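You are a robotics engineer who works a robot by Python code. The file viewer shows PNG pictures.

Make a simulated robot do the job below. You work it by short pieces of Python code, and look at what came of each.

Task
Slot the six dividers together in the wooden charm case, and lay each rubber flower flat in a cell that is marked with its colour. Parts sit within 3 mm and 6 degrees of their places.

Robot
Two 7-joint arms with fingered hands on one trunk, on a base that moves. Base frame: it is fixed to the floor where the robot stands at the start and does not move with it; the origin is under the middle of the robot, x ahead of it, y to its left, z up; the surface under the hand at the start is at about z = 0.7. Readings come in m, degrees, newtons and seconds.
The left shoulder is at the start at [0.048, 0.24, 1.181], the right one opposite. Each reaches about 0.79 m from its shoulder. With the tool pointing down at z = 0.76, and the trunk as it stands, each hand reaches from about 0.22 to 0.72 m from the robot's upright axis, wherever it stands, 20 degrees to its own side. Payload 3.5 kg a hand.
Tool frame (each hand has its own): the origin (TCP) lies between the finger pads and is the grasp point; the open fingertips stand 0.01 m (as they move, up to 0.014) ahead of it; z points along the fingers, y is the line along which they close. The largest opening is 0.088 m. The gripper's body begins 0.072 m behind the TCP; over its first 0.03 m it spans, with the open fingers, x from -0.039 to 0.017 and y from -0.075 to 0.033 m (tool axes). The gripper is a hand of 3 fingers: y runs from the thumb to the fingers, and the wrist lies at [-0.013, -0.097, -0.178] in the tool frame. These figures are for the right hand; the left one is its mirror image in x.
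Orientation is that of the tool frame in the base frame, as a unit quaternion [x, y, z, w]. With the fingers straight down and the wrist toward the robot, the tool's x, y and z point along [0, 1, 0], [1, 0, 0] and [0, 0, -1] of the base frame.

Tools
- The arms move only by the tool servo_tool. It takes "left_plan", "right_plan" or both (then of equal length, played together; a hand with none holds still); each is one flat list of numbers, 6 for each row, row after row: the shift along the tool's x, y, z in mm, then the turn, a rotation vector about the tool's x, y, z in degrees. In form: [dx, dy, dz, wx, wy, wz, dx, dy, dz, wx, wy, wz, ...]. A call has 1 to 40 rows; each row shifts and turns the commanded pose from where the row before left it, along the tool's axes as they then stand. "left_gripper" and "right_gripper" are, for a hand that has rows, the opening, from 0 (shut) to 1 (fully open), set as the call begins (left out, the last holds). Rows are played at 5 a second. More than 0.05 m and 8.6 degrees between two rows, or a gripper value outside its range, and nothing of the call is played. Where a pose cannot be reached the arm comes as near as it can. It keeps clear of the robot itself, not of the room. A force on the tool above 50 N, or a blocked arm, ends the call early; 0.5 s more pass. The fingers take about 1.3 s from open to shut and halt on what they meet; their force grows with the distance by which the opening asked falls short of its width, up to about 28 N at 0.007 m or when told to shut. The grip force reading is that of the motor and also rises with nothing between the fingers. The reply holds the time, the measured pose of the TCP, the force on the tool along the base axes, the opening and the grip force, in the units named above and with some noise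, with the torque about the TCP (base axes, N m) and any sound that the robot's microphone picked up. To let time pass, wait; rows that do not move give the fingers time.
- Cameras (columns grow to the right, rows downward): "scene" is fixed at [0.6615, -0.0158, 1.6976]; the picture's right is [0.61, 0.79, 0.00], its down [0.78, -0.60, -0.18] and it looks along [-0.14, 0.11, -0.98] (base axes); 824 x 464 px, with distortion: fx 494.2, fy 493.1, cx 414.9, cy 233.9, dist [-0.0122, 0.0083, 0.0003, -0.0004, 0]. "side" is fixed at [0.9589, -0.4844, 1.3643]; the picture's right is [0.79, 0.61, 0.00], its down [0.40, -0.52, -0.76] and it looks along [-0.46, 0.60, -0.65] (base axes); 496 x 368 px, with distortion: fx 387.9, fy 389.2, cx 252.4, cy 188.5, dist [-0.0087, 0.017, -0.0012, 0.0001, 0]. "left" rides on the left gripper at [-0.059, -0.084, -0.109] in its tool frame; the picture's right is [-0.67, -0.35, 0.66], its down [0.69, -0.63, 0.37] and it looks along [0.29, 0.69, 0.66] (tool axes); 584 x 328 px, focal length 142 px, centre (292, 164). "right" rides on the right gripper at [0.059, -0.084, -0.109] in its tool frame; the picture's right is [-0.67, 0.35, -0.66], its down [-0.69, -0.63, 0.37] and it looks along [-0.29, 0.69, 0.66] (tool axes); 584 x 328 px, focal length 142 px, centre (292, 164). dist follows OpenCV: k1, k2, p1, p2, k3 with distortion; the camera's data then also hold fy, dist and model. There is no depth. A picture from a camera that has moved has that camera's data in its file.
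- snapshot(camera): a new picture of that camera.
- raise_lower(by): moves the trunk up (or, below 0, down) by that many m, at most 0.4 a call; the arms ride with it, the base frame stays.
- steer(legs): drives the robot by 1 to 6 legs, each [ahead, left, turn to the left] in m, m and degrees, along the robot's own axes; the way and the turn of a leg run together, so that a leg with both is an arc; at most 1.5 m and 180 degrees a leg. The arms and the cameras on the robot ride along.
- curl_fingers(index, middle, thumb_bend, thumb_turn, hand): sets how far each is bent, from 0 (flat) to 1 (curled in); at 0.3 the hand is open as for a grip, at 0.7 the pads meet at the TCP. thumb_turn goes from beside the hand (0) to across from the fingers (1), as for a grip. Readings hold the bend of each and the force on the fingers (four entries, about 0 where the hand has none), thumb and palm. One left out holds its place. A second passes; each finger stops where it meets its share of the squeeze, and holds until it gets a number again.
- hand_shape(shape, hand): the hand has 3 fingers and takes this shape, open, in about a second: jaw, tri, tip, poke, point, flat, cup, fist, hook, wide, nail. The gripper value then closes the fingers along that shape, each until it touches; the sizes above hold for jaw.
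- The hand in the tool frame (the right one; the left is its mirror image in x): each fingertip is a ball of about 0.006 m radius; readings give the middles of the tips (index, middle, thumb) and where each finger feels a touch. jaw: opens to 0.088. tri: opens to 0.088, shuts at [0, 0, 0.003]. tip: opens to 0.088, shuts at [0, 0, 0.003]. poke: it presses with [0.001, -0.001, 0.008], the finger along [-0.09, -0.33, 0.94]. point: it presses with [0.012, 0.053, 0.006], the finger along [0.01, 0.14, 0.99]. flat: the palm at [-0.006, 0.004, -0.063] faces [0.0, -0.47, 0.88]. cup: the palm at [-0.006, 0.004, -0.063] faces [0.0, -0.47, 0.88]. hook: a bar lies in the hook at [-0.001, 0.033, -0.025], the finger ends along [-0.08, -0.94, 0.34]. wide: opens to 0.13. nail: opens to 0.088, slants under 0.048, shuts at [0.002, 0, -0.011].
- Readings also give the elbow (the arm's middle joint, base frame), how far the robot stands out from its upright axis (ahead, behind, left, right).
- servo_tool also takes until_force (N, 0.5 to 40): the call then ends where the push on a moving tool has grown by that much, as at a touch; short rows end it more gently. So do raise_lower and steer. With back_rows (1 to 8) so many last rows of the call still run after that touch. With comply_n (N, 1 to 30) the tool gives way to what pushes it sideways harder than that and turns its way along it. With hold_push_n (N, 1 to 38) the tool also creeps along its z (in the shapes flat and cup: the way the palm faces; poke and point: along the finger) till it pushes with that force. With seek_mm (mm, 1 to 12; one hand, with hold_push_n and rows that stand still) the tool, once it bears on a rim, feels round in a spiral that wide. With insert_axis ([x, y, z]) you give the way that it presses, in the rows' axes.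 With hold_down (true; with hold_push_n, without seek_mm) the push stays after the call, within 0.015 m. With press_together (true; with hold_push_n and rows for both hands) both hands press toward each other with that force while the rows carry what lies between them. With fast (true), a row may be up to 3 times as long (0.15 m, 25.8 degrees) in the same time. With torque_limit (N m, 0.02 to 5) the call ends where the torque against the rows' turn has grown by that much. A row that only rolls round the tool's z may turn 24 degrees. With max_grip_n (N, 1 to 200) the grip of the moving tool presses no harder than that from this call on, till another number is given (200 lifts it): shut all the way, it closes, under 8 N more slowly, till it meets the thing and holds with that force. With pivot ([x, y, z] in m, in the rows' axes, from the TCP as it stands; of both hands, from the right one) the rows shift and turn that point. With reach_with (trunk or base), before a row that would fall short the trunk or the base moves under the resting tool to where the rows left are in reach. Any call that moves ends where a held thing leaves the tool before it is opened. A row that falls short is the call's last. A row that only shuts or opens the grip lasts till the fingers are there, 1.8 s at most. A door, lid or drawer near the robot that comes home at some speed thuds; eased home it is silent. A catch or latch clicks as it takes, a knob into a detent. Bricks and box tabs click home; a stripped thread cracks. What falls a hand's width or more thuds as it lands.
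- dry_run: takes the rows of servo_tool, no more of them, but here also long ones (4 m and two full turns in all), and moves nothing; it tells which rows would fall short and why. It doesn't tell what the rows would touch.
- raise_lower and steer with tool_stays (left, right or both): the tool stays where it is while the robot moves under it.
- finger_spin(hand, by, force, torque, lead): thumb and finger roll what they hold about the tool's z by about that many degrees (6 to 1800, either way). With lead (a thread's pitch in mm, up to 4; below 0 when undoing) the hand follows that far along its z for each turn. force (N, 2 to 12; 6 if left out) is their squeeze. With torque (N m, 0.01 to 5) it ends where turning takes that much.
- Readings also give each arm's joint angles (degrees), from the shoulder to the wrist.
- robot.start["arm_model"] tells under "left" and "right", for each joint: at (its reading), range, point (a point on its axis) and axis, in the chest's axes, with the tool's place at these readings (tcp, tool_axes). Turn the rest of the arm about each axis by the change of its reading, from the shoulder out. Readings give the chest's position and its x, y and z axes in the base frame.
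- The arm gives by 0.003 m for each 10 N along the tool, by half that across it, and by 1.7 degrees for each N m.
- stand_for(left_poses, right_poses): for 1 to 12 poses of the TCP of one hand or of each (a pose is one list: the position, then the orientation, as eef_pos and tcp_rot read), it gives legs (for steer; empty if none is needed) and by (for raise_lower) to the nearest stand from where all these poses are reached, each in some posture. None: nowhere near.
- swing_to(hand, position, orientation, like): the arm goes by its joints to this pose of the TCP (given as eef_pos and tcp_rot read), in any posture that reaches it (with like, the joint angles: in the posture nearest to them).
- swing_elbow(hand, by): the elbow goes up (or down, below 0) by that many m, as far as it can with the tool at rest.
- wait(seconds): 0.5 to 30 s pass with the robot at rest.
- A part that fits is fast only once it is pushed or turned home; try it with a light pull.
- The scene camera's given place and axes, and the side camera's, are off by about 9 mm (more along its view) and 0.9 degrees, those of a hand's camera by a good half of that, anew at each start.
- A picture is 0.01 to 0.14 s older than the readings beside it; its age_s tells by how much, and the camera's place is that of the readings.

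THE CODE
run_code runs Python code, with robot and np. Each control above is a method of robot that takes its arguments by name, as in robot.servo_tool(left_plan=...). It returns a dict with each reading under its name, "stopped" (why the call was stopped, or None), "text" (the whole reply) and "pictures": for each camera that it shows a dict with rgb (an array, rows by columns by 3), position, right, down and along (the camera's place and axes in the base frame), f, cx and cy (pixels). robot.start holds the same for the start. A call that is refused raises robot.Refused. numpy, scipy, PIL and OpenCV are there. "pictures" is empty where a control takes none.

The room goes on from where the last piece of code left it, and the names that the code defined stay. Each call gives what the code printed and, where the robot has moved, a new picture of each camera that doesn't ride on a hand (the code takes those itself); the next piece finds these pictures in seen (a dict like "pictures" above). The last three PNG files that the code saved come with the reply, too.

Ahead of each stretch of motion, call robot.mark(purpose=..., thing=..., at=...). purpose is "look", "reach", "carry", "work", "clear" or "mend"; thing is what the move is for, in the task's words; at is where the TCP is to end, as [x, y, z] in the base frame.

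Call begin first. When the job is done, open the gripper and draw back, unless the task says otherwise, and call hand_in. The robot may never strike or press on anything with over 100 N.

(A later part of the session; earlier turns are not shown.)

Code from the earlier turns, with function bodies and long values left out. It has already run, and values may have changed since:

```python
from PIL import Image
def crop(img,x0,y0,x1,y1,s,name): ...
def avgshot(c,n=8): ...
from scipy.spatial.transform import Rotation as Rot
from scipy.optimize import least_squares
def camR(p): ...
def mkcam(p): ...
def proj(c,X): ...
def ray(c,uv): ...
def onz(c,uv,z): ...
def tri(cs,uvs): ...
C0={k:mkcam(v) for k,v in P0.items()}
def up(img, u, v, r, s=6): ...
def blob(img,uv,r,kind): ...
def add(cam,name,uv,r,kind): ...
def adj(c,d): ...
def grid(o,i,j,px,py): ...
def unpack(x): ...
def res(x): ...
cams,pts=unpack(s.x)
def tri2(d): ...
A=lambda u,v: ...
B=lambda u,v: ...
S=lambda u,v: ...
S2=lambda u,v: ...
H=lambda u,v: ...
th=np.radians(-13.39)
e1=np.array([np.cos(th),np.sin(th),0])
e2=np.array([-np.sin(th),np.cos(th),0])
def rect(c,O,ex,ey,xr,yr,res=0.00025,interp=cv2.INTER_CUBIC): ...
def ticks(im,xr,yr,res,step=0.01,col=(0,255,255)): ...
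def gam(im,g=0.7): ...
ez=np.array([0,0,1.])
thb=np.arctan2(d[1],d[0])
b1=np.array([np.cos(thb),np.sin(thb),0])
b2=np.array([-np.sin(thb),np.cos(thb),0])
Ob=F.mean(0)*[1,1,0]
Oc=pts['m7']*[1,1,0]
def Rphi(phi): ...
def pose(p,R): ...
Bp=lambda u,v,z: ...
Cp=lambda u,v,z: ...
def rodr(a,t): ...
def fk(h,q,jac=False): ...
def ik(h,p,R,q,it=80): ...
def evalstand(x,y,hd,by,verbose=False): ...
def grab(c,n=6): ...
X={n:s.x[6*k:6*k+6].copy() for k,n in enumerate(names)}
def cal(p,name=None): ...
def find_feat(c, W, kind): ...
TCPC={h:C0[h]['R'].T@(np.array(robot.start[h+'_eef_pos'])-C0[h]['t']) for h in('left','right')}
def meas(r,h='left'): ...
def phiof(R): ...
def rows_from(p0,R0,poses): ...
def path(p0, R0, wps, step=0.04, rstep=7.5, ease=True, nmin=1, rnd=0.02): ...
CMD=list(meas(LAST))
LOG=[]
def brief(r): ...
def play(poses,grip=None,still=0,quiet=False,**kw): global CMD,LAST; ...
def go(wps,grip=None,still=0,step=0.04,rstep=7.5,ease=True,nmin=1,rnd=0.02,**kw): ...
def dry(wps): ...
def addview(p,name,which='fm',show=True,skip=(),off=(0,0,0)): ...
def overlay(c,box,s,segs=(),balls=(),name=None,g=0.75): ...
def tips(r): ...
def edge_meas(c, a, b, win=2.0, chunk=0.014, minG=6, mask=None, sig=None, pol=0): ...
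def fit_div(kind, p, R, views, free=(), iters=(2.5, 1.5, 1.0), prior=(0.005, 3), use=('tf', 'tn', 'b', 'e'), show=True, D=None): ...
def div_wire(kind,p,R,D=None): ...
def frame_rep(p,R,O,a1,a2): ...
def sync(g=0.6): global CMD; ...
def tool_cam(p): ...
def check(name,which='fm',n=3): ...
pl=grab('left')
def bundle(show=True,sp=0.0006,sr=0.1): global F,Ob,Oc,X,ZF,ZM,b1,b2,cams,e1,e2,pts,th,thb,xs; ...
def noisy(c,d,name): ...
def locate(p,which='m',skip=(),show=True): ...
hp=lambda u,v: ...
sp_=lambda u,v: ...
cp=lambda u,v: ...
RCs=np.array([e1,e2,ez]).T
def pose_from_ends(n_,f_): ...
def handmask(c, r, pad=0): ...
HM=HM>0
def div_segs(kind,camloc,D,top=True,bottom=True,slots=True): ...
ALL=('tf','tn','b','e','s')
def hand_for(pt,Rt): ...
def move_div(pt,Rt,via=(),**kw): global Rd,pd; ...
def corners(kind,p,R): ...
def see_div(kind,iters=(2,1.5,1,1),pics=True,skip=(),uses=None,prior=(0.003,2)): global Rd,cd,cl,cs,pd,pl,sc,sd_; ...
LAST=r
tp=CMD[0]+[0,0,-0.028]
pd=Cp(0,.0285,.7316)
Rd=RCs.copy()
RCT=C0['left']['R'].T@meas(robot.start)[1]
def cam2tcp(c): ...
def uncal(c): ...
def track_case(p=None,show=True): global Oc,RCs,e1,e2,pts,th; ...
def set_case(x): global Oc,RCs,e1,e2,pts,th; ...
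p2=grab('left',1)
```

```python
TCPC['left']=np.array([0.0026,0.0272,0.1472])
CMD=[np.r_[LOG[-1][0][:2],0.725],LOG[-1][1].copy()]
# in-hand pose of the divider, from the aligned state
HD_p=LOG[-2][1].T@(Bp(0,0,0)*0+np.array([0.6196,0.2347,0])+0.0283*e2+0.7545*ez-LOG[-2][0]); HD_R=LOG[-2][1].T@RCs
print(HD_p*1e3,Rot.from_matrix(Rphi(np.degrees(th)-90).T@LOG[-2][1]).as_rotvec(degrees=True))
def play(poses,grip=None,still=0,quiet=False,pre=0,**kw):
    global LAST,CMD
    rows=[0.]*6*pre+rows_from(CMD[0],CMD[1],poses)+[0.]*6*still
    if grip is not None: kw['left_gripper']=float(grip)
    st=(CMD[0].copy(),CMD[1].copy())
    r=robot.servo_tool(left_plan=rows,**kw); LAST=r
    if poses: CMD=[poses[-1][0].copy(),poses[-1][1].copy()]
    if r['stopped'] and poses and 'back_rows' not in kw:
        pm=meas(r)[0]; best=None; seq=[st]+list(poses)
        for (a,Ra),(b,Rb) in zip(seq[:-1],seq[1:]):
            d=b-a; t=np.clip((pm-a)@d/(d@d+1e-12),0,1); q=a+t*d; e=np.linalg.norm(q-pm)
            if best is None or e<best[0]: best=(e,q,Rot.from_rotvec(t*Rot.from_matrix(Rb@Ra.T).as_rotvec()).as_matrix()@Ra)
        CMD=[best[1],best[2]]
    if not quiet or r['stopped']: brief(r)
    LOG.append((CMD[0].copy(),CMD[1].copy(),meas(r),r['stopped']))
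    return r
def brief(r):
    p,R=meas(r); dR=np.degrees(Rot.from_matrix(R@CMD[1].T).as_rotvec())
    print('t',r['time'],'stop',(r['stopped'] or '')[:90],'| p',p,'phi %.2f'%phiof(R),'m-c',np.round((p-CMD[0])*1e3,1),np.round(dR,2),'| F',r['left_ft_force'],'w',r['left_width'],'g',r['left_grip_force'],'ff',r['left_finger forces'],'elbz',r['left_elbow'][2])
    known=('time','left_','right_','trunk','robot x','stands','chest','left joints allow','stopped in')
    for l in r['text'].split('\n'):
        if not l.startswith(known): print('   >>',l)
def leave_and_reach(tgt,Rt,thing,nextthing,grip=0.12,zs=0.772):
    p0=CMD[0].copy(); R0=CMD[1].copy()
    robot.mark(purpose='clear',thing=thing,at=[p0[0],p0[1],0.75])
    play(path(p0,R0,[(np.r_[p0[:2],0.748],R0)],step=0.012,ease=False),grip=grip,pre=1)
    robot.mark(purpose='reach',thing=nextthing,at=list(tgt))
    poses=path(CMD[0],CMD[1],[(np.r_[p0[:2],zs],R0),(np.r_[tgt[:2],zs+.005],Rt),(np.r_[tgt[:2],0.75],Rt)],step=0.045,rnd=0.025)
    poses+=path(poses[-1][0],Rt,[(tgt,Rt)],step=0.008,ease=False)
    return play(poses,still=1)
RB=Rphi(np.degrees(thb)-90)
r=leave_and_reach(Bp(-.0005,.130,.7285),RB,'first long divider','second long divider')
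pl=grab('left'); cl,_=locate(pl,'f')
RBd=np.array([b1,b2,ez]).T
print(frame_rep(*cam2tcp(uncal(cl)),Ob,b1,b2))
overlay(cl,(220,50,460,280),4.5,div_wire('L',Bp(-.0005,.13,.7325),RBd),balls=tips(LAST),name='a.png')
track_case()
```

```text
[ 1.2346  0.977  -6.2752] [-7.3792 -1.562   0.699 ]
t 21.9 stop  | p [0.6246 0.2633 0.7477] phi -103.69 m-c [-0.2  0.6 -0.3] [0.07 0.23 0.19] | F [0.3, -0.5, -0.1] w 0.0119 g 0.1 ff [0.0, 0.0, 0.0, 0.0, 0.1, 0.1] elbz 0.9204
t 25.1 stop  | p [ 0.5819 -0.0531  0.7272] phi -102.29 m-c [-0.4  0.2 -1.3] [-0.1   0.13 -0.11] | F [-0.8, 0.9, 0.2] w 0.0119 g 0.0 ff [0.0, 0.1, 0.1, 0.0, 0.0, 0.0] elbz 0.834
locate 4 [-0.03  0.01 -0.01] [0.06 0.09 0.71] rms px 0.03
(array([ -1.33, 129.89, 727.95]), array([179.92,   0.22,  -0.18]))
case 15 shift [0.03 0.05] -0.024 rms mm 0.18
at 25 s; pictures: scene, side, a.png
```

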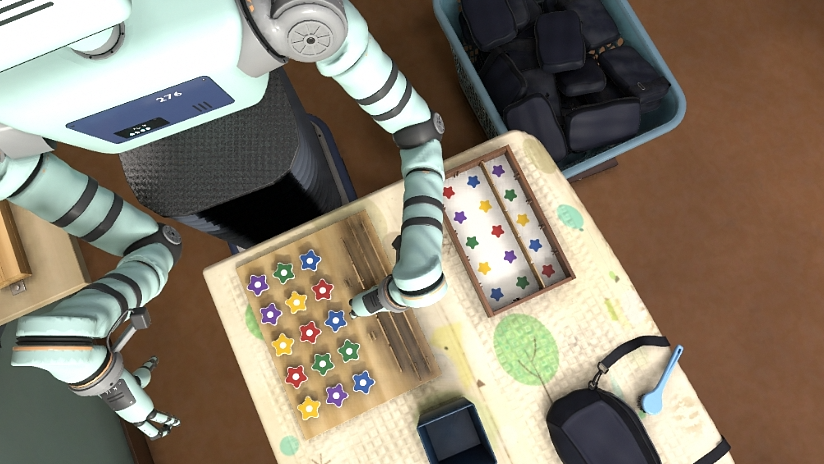

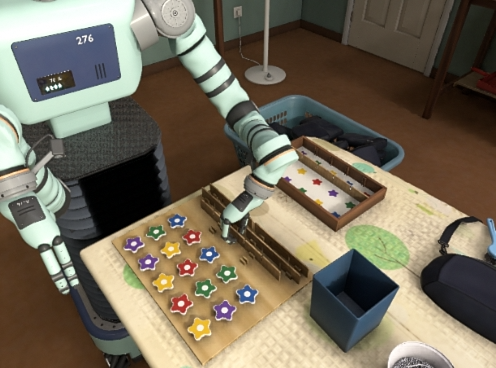

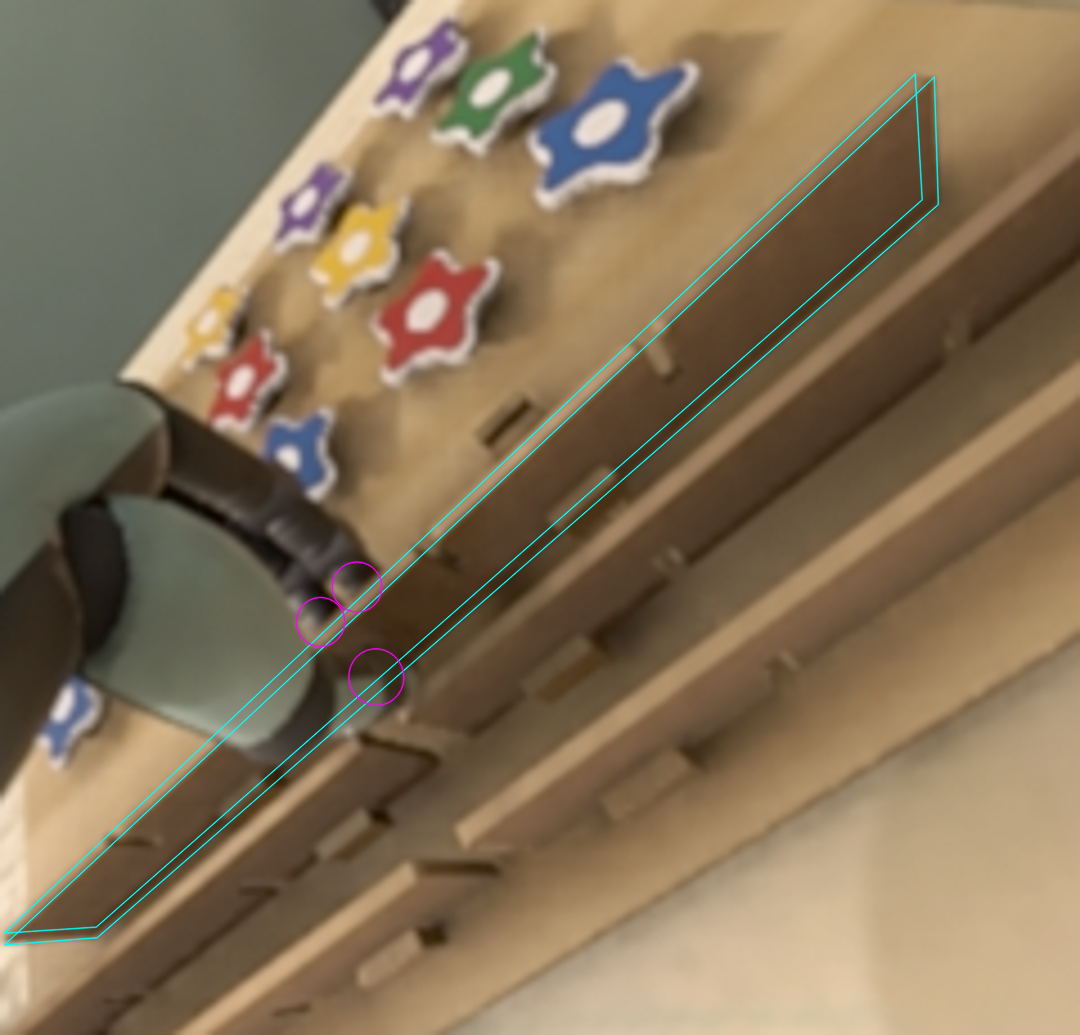

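```python
def pick_carry(kind,pt,Rt,thing,zc=0.79):
    global pd,Rd
    r=play([],grip=0,still=1,quiet=True); print('grip',r['left_finger forces'],r['left_fingertips'])
    if r['left_finger forces'][4]<5: raise Exception('no grip')
    Rh=Rt@HD_R.T; ph=pt-Rh@HD_p
    robot.mark(purpose='carry',thing=thing,at=[ph[0],ph[1],0.7255])
    p0,R0=CMD[0].copy(),CMD[1].copy()
    poses=path(p0,R0,[(p0+[0,0,.012],R0)],step=0.006,ease=False)
    poses+=path(poses[-1][0],R0,[(np.r_[p0[:2],zc],R0),(np.r_[ph[:2],zc-.003],Rh),(ph,Rh)],step=0.04,rnd=0.025)
    r=play(poses,still=2); print(r['left_fingertips'])
    pd,Rd=np.array(pt),Rt.copy()
pick_carry('L',Cp(0,-.0285,.770),RCs,'second long divider')
track_case()
see_div('L',iters=(5,4,3,2,1.5,1,1),prior=(0.004,3))
```

```text
grip [17.4, 8.0, 0.0, 0.1, 24.2, 0.0] [[-0.0049, 0.0035, 0.0027], [0.0095, 0.0037, 0.002], [0.0001, -0.0047, 0.0015]]
t 29.4 stop  | p [0.6118 0.2076 0.7651] phi -103.84 m-c [ 0.6 -0.1  1.4] [-0.19  0.03  0.11] | F [0.0, -0.3, -0.5] w 0.0001 g 27.8 ff [0.0, 0.1, 0.0, 0.0, 0.0, 0.0] elbz 0.9105
[[-0.0048, -0.0029, 0.0028], [0.0082, 0.0019, 0.0011], [0.0011, 0.0012, -0.0012]]
case 13 shift [-0.01 -0.05] 0.012 rms mm 0.19
locate 10 [ 0.13 -0.06  0.06] [ 1.74 -0.94 -0.91] rms px 0.17
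 |v0 tf:1 0.42~0.00 tn:3 -0.04~0.26 b:5 -0.01~0.06 e:1 -0.29~0.00  |v1 tf:2 0.16~1.06 b:8 0.01~0.32 e:1 -0.33~0.00  |v2 tf:3 0.02~0.20 b:1 0.52~0.00 
   sd [0.42 0.29 0.28] [0.79 0.18 0.13] {}
(array([ -1.93, -29.74, 770.  ]), array([ 1.5 , -0.14, -0.03])) bottom corners [array([-142.1,  -28.9,  740.1]), array([138.4, -29. , 740.8])]
at 29 s; pictures: scene, side, a.png, b.png
```

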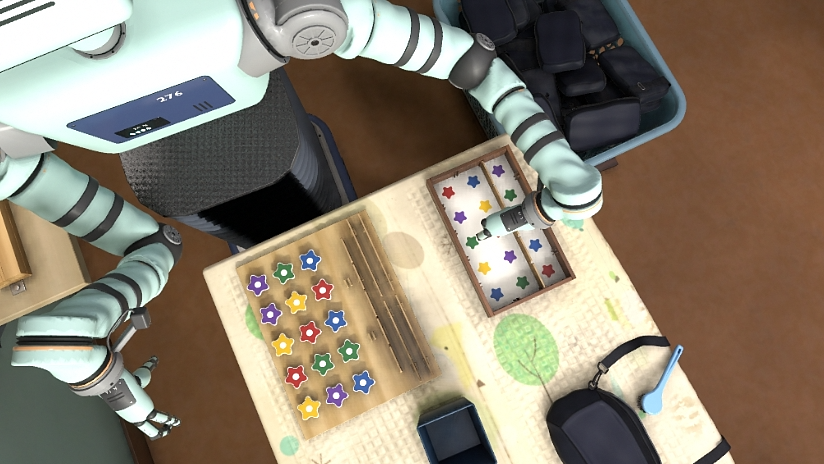

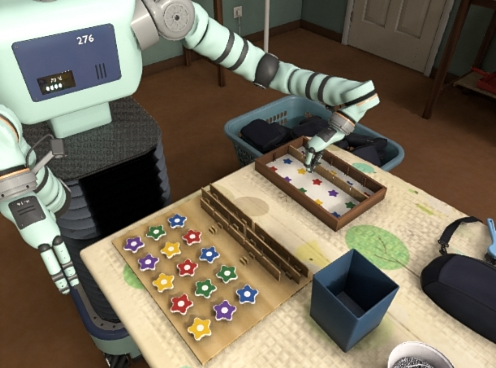

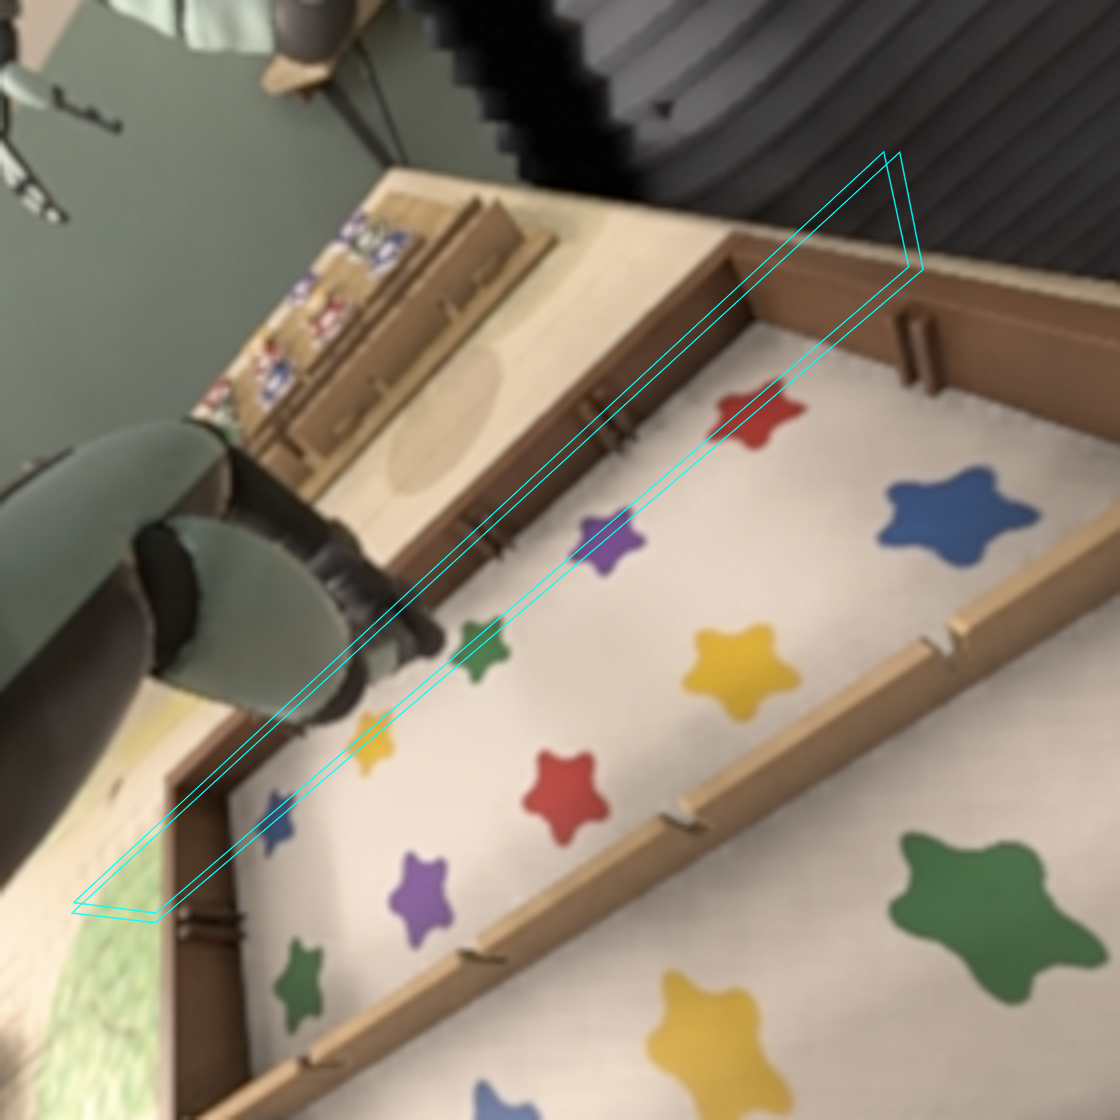

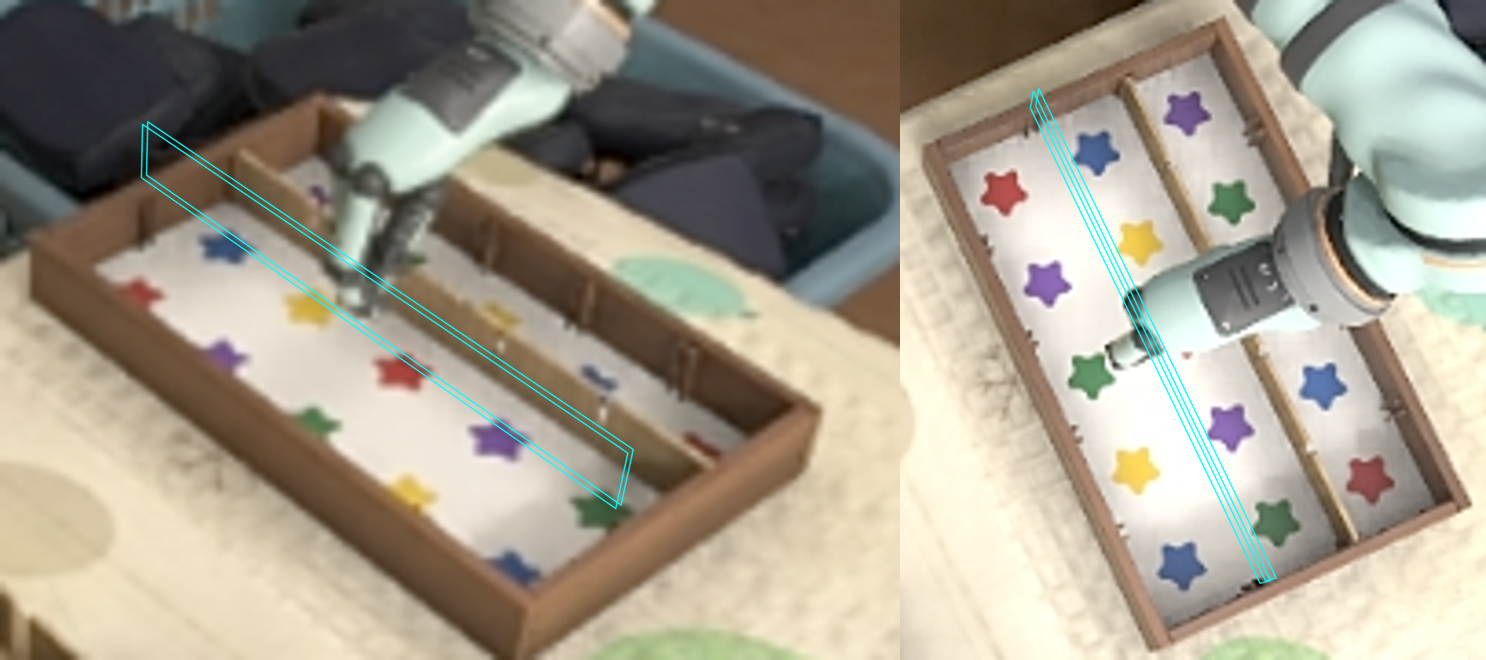

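```python
print(LAST['text'])
sc=check('scene'); sd_=check('side')
xr=(-.19,.19); yr=(.095,.2)
ims=[ticks(gam(rect(c,Ob+ez*0.7325,b1,b2,xr,yr,.00027)),xr,yr,.00027) for c in [cams['scene'],cal(sc),cams['side'],cal(sd_)]]
Image.fromarray(np.vstack(ims)).save('a.png')
pr=grab('right'); cr,_=locate(pr,'f')
crop(gam(pr['rgb']),0,0,150,110,9,'b.png')
p_,R_,_=fit_div('L',Bp(-.0005,.13,.7325),RBd,[(cr,None,1,('tf','tn','b','e')),(cal(sd_),None,.7,('tn','b','e')),(cal(sc),None,.5,('tf','tn'))]); print(frame_rep(p_,R_,Ob,b1,b2))
```

```text
time: 29.4
left_eef_pos: [0.6118, 0.2076, 0.7651]
left_tcp_rot: [0.99, -0.121, -0.021, 0.064]
left_ft_force: [0.0, -0.3, -0.5]
left_mean force: [0.1, -0.2, -0.29]
left_torque: [-0.01, 0.0, -0.02]
left_width: 0.0001
left_grip_force: 27.8
left_shape: jaw
left_bend: [0.72, 0.72, 0.73, 1.0]
left_finger forces: [0.0, 0.1, 0.0, 0.0, 0.0, 0.0]
left_fingertips: [[-0.0048, -0.0029, 0.0028], [0.0082, 0.0019, 0.0011], [0.0011, 0.0012, -0.0012]]
left_joint angles: [17.5, 52.4, 10.9, 81.5, 139.7, -126.5, -43.4]
left_elbow: [0.3697, 0.3347, 0.9105]
right_eef_pos: [0.514, -0.3768, 0.9039]
right_tcp_rot: [0.797, 0.604, -0.006, -0.009]
right_ft_force: [-0.3, 0.0, 0.2]
right_mean force: [-0.29, -0.13, 0.09]
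right_torque: [-0.04, -0.04, 0.0]
right_width: 0.0879
right_grip_force: 0.1
right_shape: jaw
right_bend: [0.3, 0.3, 0.3, 0.97]
right_finger forces: [0.1, 0.0, 0.0, 0.0, 0.0, 0.0]
right_fingertips: [[0.0049, 0.049, 0.0009], [-0.0089, 0.0501, 0.0034], [0.0003, -0.0498, 0.0001]]
right_joint angles: [42.0, -13.3, 8.5, 129.8, 55.1, -164.7, 65.6]
right_elbow: [0.2861, -0.2885, 0.8405]
left joints allow a turn about the tool's z of: [180.0, -280.0]
trunk travel left (down, up): [-0.175, 0.28]
robot x, y, heading: [0.1011, -0.0848, -16.0]
stands out: [0.542, 0.255, 0.596, 0.313]
chest position: [0.137, -0.0926, 1.0948]
chest axes: [[0.941, -0.2668, -0.2084], [0.2724, 0.9622, -0.0015], [0.2009, -0.0553, 0.978]]
scene f 15 [-0.01 -0.  ] [0.09 0.11]
scene m 13 [ 0.04 -0.07] [0.14 0.24]
side f 15 [0.01 0.02] [0.13 0.11]
side m 2 [0.04 0.45] [0.   0.12]
locate 11 [0.02 0.02 0.08] [ 0.02  0.1  -0.42] rms px 0.03
 |v0 tf:6 0.05~0.08 tn:6 0.02~0.03 b:5 -0.06~0.06 e:3 -0.03~0.04  |v1 tn:15 -0.13~0.03 b:14 0.04~0.05 e:6 0.10~0.15  |v2 tf:15 0.06~0.04 tn:15 -0.05~0.07 
   sd [0.29 0.12 0.23] [0.3  0.16 0.08] {}
(array([ -0.3 , 129.92, 732.89]), array([-0.23, -0.02, -0.1 ]))
at 29 s; pictures: a.png, b.png
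```

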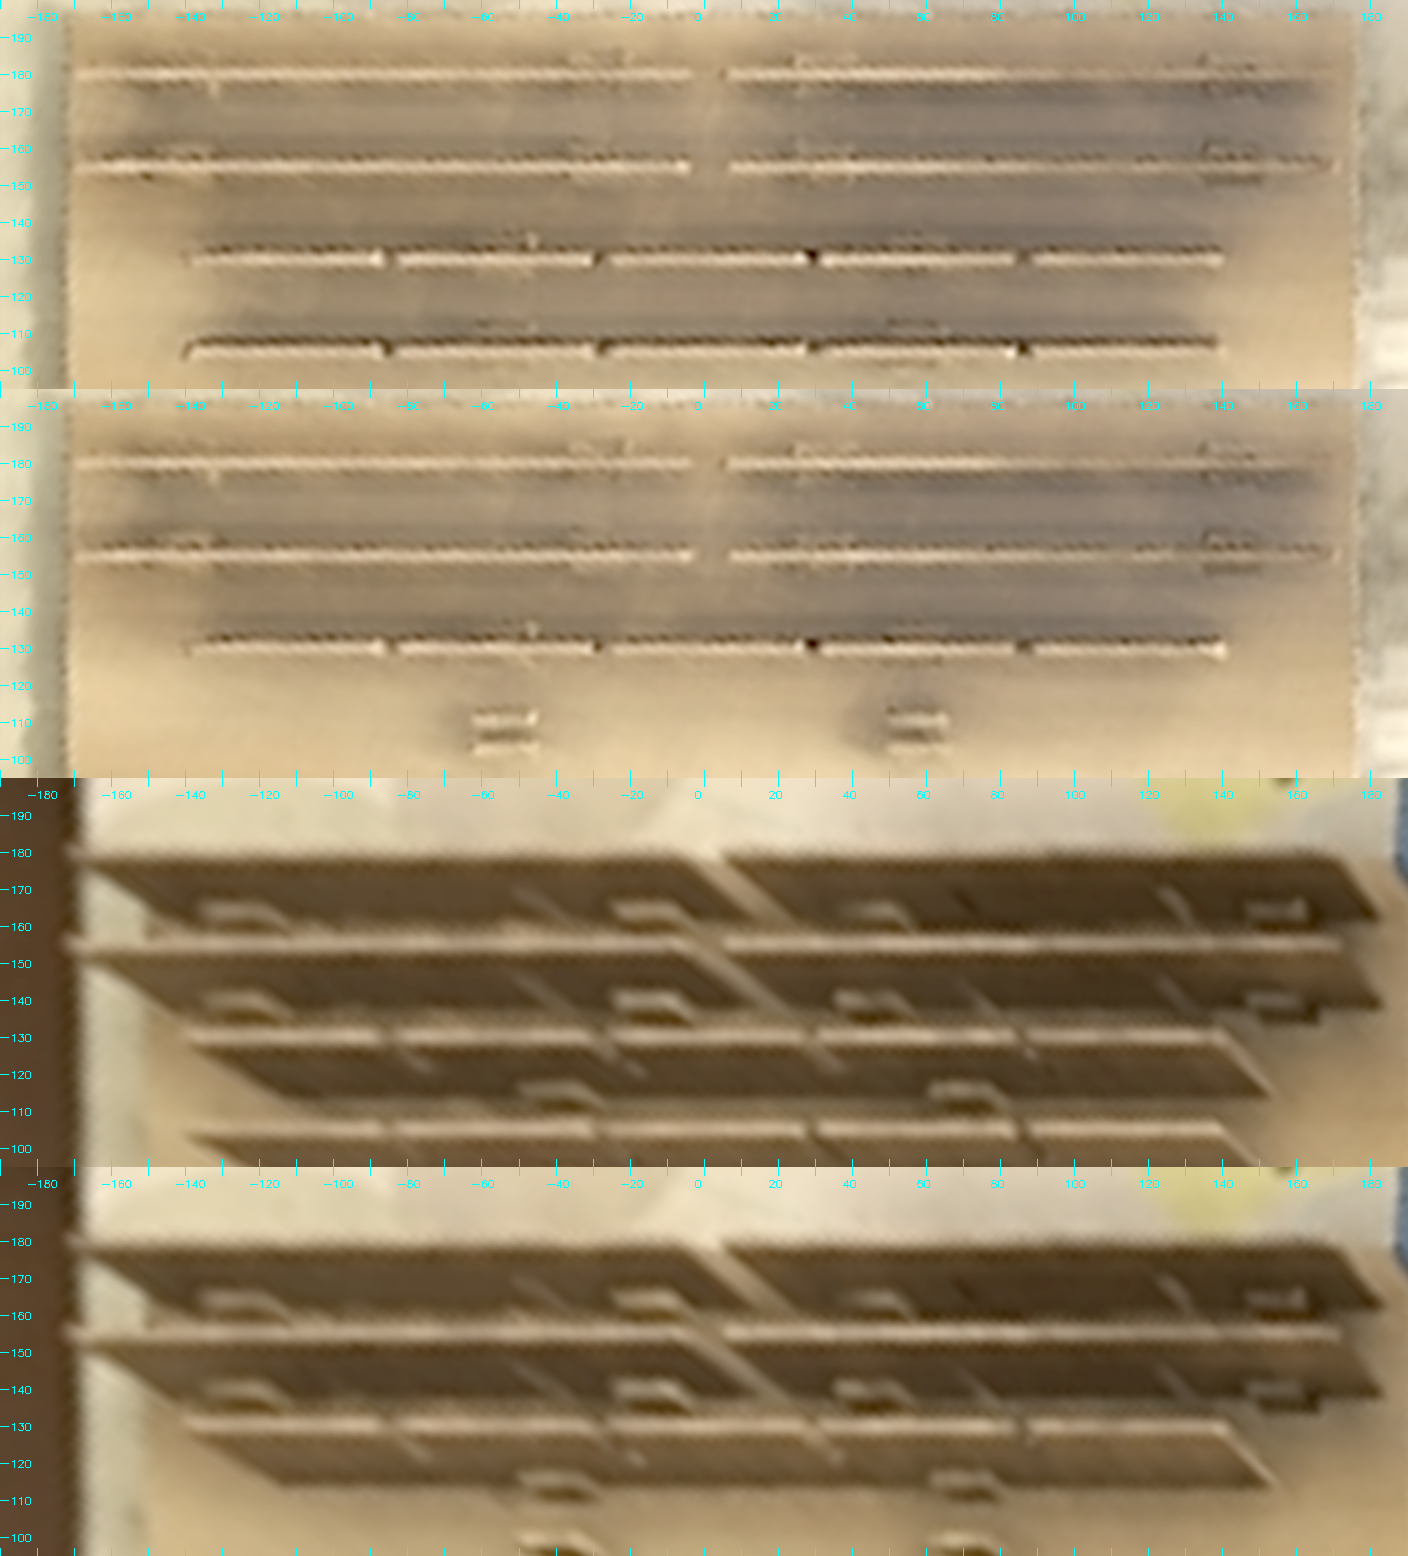

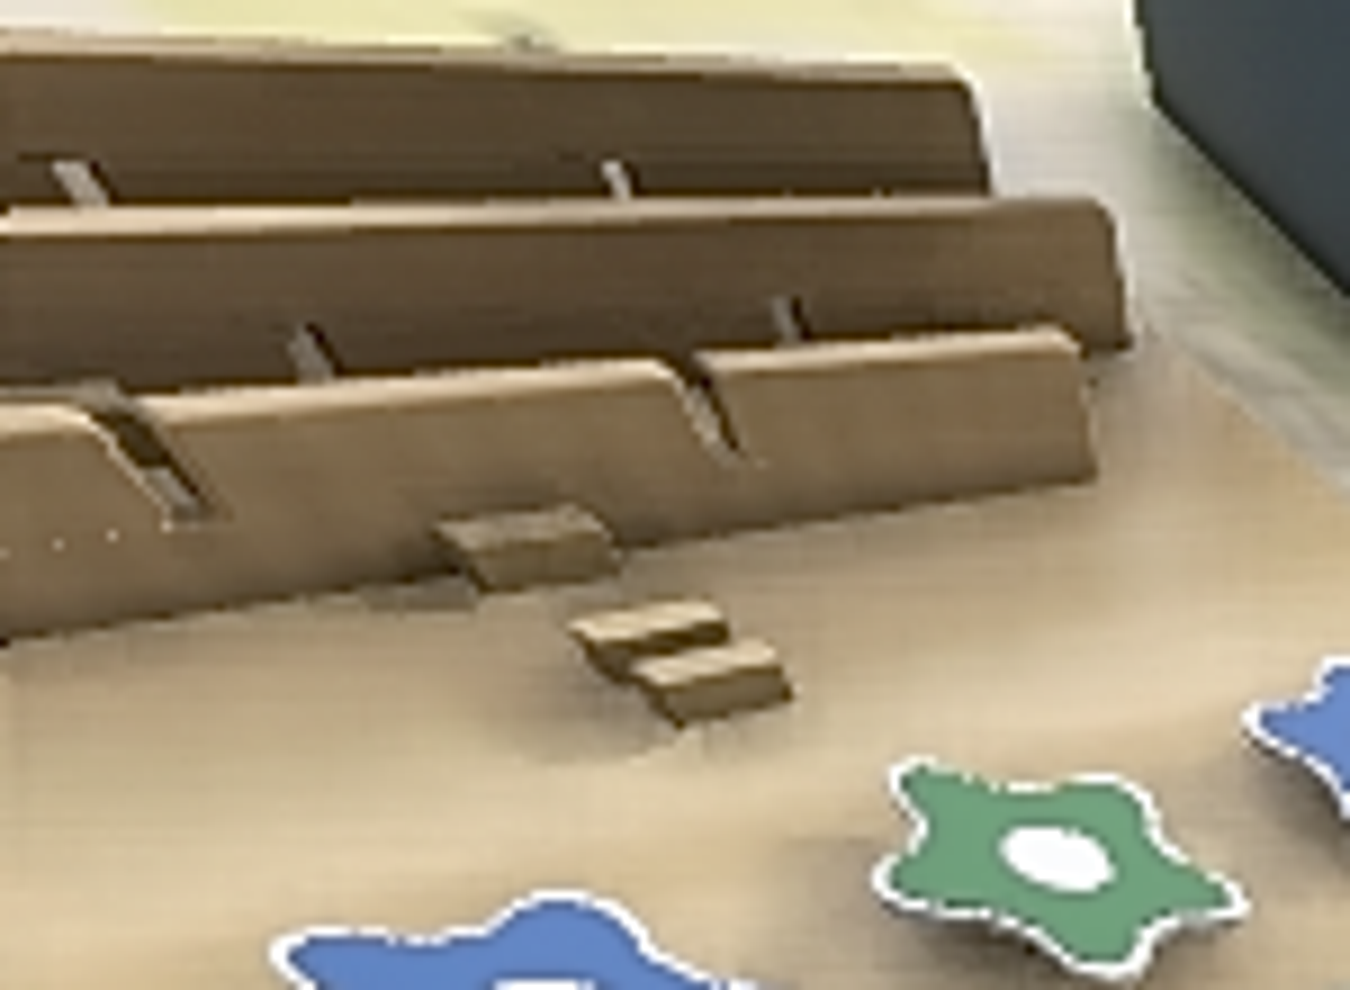

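```python
def grasp_pose(u,v,ztop=0.7328,roll=-6.5,depth=0.0085):
    R=Rphi(np.degrees(thb)-90)@Rot.from_euler('x',roll,degrees=True).as_matrix()
    return Bp(u,v,ztop-depth)-R@np.array([0.0,0,0.0025]),R
def reach(tgt,Rt,grip,zs=0.772,rise=True):
    p0=CMD[0].copy(); R0=CMD[1].copy()
    w=[(np.r_[p0[:2],zs],R0)] if rise else []
    poses=path(p0,R0,w+[(np.r_[tgt[:2],zs+.005],Rt),(np.r_[tgt[:2],0.75],Rt)],step=0.045,rnd=0.025)
    poses+=path(poses[-1][0],Rt,[(tgt,Rt)],step=0.008,ease=False)
    return play(poses,grip=grip,still=1)
gp,gR=grasp_pose(-.0003,.130)
robot.mark(purpose='mend',thing='second long divider',at=list(gp))
r=reach(gp,gR,0.095,rise=False); print(r['left_fingertips'])
pl=grab('left'); cl,_=locate(pl,'f'); print(frame_rep(*cam2tcp(uncal(cl)),Ob,b1,b2),frame_rep(*CMD,Ob,b1,b2))
if max(r['left_finger forces'])<1:
    r=play([],grip=0,still=3); print(r['left_fingertips'],r['left_mean force'],r['left_torque'])
```

```text
t 32.5 stop  | p [ 0.5814 -0.0526  0.7265] phi -102.41 m-c [-1.2  0.4 -0.3] [-0.06  0.11 -0.24] | F [-1.3, -0.5, 0.1] w 0.007 g 0.2 ff [0.0, 0.0, 0.0, 0.1, 0.0, 0.1] elbz 0.8284
[[-0.0045, 0.01, 0.0029], [0.0101, 0.0109, 0.0026], [-0.0008, -0.0107, 0.0025]]
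locate 1 [ 0.01 -0.02  0.01] [ 1.09  0.15 -0.59] rms px 0.02
(array([ -0.52, 130.95, 726.67]), array([173.57,   0.05,  -0.17])) (array([ -0.3 , 130.28, 726.78]), array([173.5,   0. ,   0. ]))
t 33.5 stop  | p [ 0.583  -0.0518  0.7254] phi -102.41 m-c [ 0.4  1.2 -1.4] [ 0.05  0.09 -0.24] | F [-0.2, 2.3, 0.2] w 0.0 g 28.1 ff [14.9, 8.8, 0.0, 0.0, 25.5, 0.0] elbz 0.8284
[[-0.0059, 0.0057, 0.0033], [0.0073, 0.0068, 0.0035], [-0.0005, -0.0034, 0.0019]] [0.25, 0.12, 0.03] [0.04, -0.01, -0.01]
at 34 s; pictures: scene, side
```

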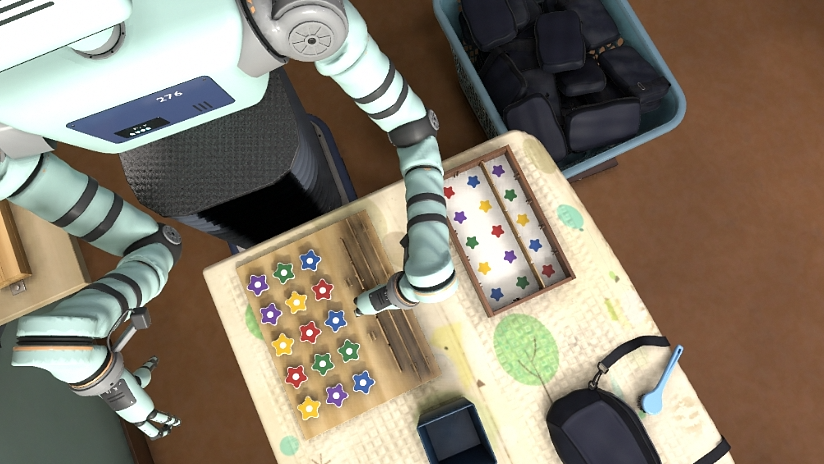

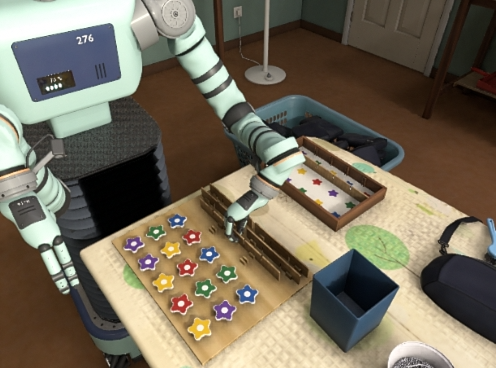

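```python
robot.mark(purpose='carry',thing='second long divider',at=list(Cp(0,-.0285,.7255)))
r=go([(CMD[0]+[0,0,.014],CMD[1])],step=0.0035,ease=False,until_force=5); print(r['left_fingertips'],r['left_torque'])
pl=grab('left'); cl,_=locate(pl,'f'); sd_=grab('side',3); sc=grab('scene',3)
pd,Rd,_=fit_div('L',Bp(-.0003,.13,.7328+CMD[0][2]-gp[2]),RBd,[(cl,HM,1,ALL),(cal(sd_),handmask(cal(sd_),LAST),.7,('tn','b','e'))],iters=(4,3,2,1.5,1)); print(frame_rep(pd,Rd,Ob,b1,b2))
overlay(cl,(200,30,480,310),4,div_wire('L',pd,Rd),name='a.png')
```

```text
t 34.9 stop  | p [ 0.5828 -0.0527  0.741 ] phi -102.41 m-c [0.2 0.3 0.2] [ 0.05  0.09 -0.24] | F [-0.4, 0.4, -0.8] w 0.0 g 27.8 ff [17.5, 10.4, 0.0, 0.1, 27.9, 0.0] elbz 0.8342
[[-0.0052, 0.0051, 0.0032], [0.0121, 0.0053, 0.0028], [0.0009, -0.0035, 0.0013]] [0.01, -0.02, 0.03]
locate 1 [-0.    0.01  0.  ] [-0.05 -0.09  0.14] rms px 0.00
 |v0 tf:9 0.46~0.31 tn:2 -0.05~0.08 b:8 -0.16~0.34 e:6 0.38~0.67  |v1 tn:10 0.04~0.10 b:10 0.25~0.11 e:6 0.07~0.45 
   sd [0.09 0.15 0.16] [0.51 0.1  0.06] {}
(array([  1.18, 127.97, 746.95]), array([ 1.  , -1.  ,  1.83]))
at 35 s; pictures: scene, side, a.png
```

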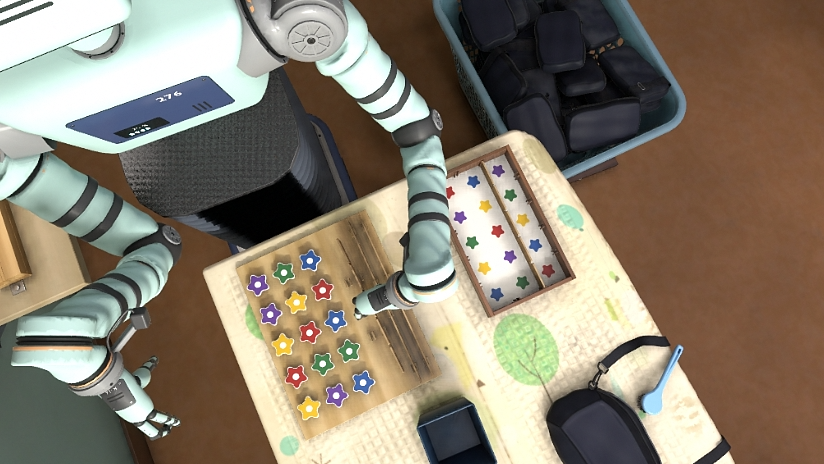

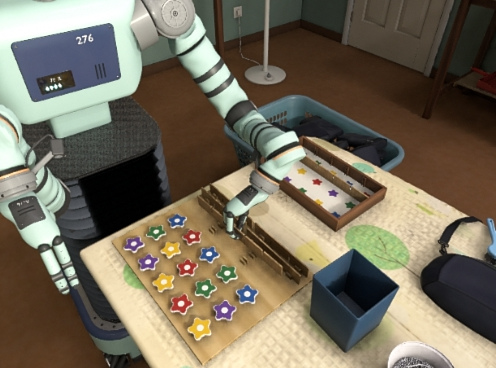

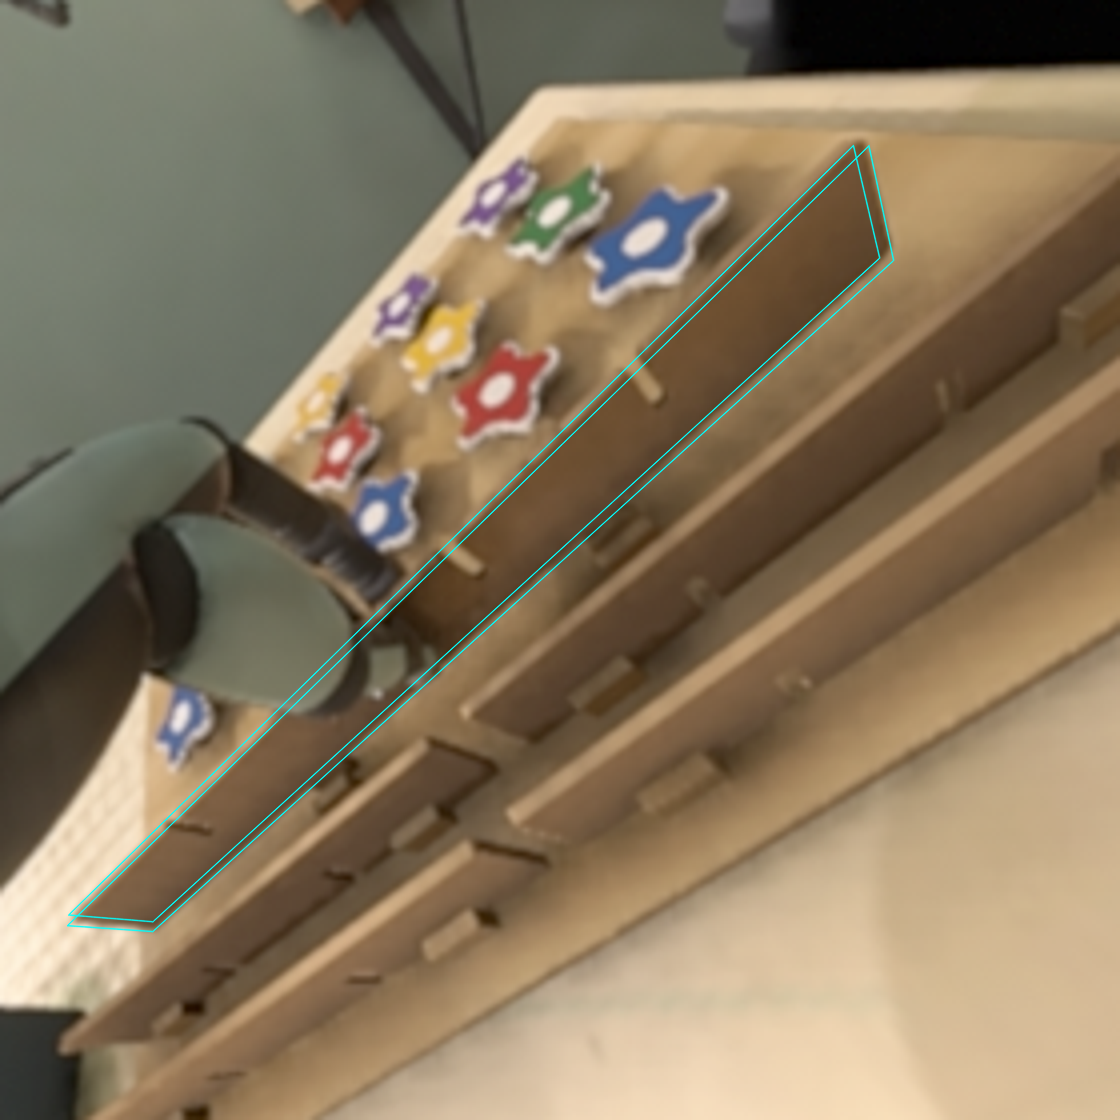

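```python
def carry_div(pt,Rt,zc=0.785):
    global pd,Rd
    ph,Rh=hand_for(pt,Rt); p0,R0=CMD[0].copy(),CMD[1].copy()
    r=play(path(p0,R0,[(np.r_[p0[:2],zc],R0),(np.r_[ph[:2],zc-.003],Rh),(ph,Rh)],step=0.04,rnd=0.02),still=2); print(r['left_fingertips'])
    pd,Rd=np.array(pt),Rt.copy()
carry_div(Cp(0,-.0285,.767),RCs)
track_case()
see_div('L',iters=(4,3,2,1.5,1,1),prior=(0.004,3))
```

```text
t 37.4 stop  | p [0.6127 0.2101 0.7611] phi -104.90 m-c [1.1 0.4 0.3] [0.02 0.12 0.13] | F [-0.1, -0.1, 0.9] w 0.0 g 27.8 ff [17.3, 10.2, 0.1, 0.0, 27.5, 0.0] elbz 0.9052
[[-0.0052, 0.0051, 0.0032], [0.0103, 0.0046, 0.0031], [0.0009, -0.0035, 0.0013]]
case 10 shift [-0.04 -0.11] -0.0 rms mm 0.22
locate 7 [ 0.   -0.02 -0.02] [ 1.97 -1.42 -0.26] rms px 0.14
 |v0 tf:8 0.17~0.54 tn:5 -0.01~0.20 b:7 -0.12~0.71 e:3 0.01~0.28  |v1 tf:10 0.11~0.15 b:12 0.04~0.25 e:6 -0.23~0.50  |v2 tf:9 -0.03~0.02 b:11 -0.01~0.05 
   sd [0.16 0.13 0.16] [0.4  0.08 0.05] {}
(array([  0.9 , -27.25, 769.68]), array([-1.26,  0.88,  0.26])) bottom corners [array([-139.8,  -28.5,  742.2]), array([140.7, -27.3, 737.9])]
at 37 s; pictures: scene, side, a.png, b.png
```

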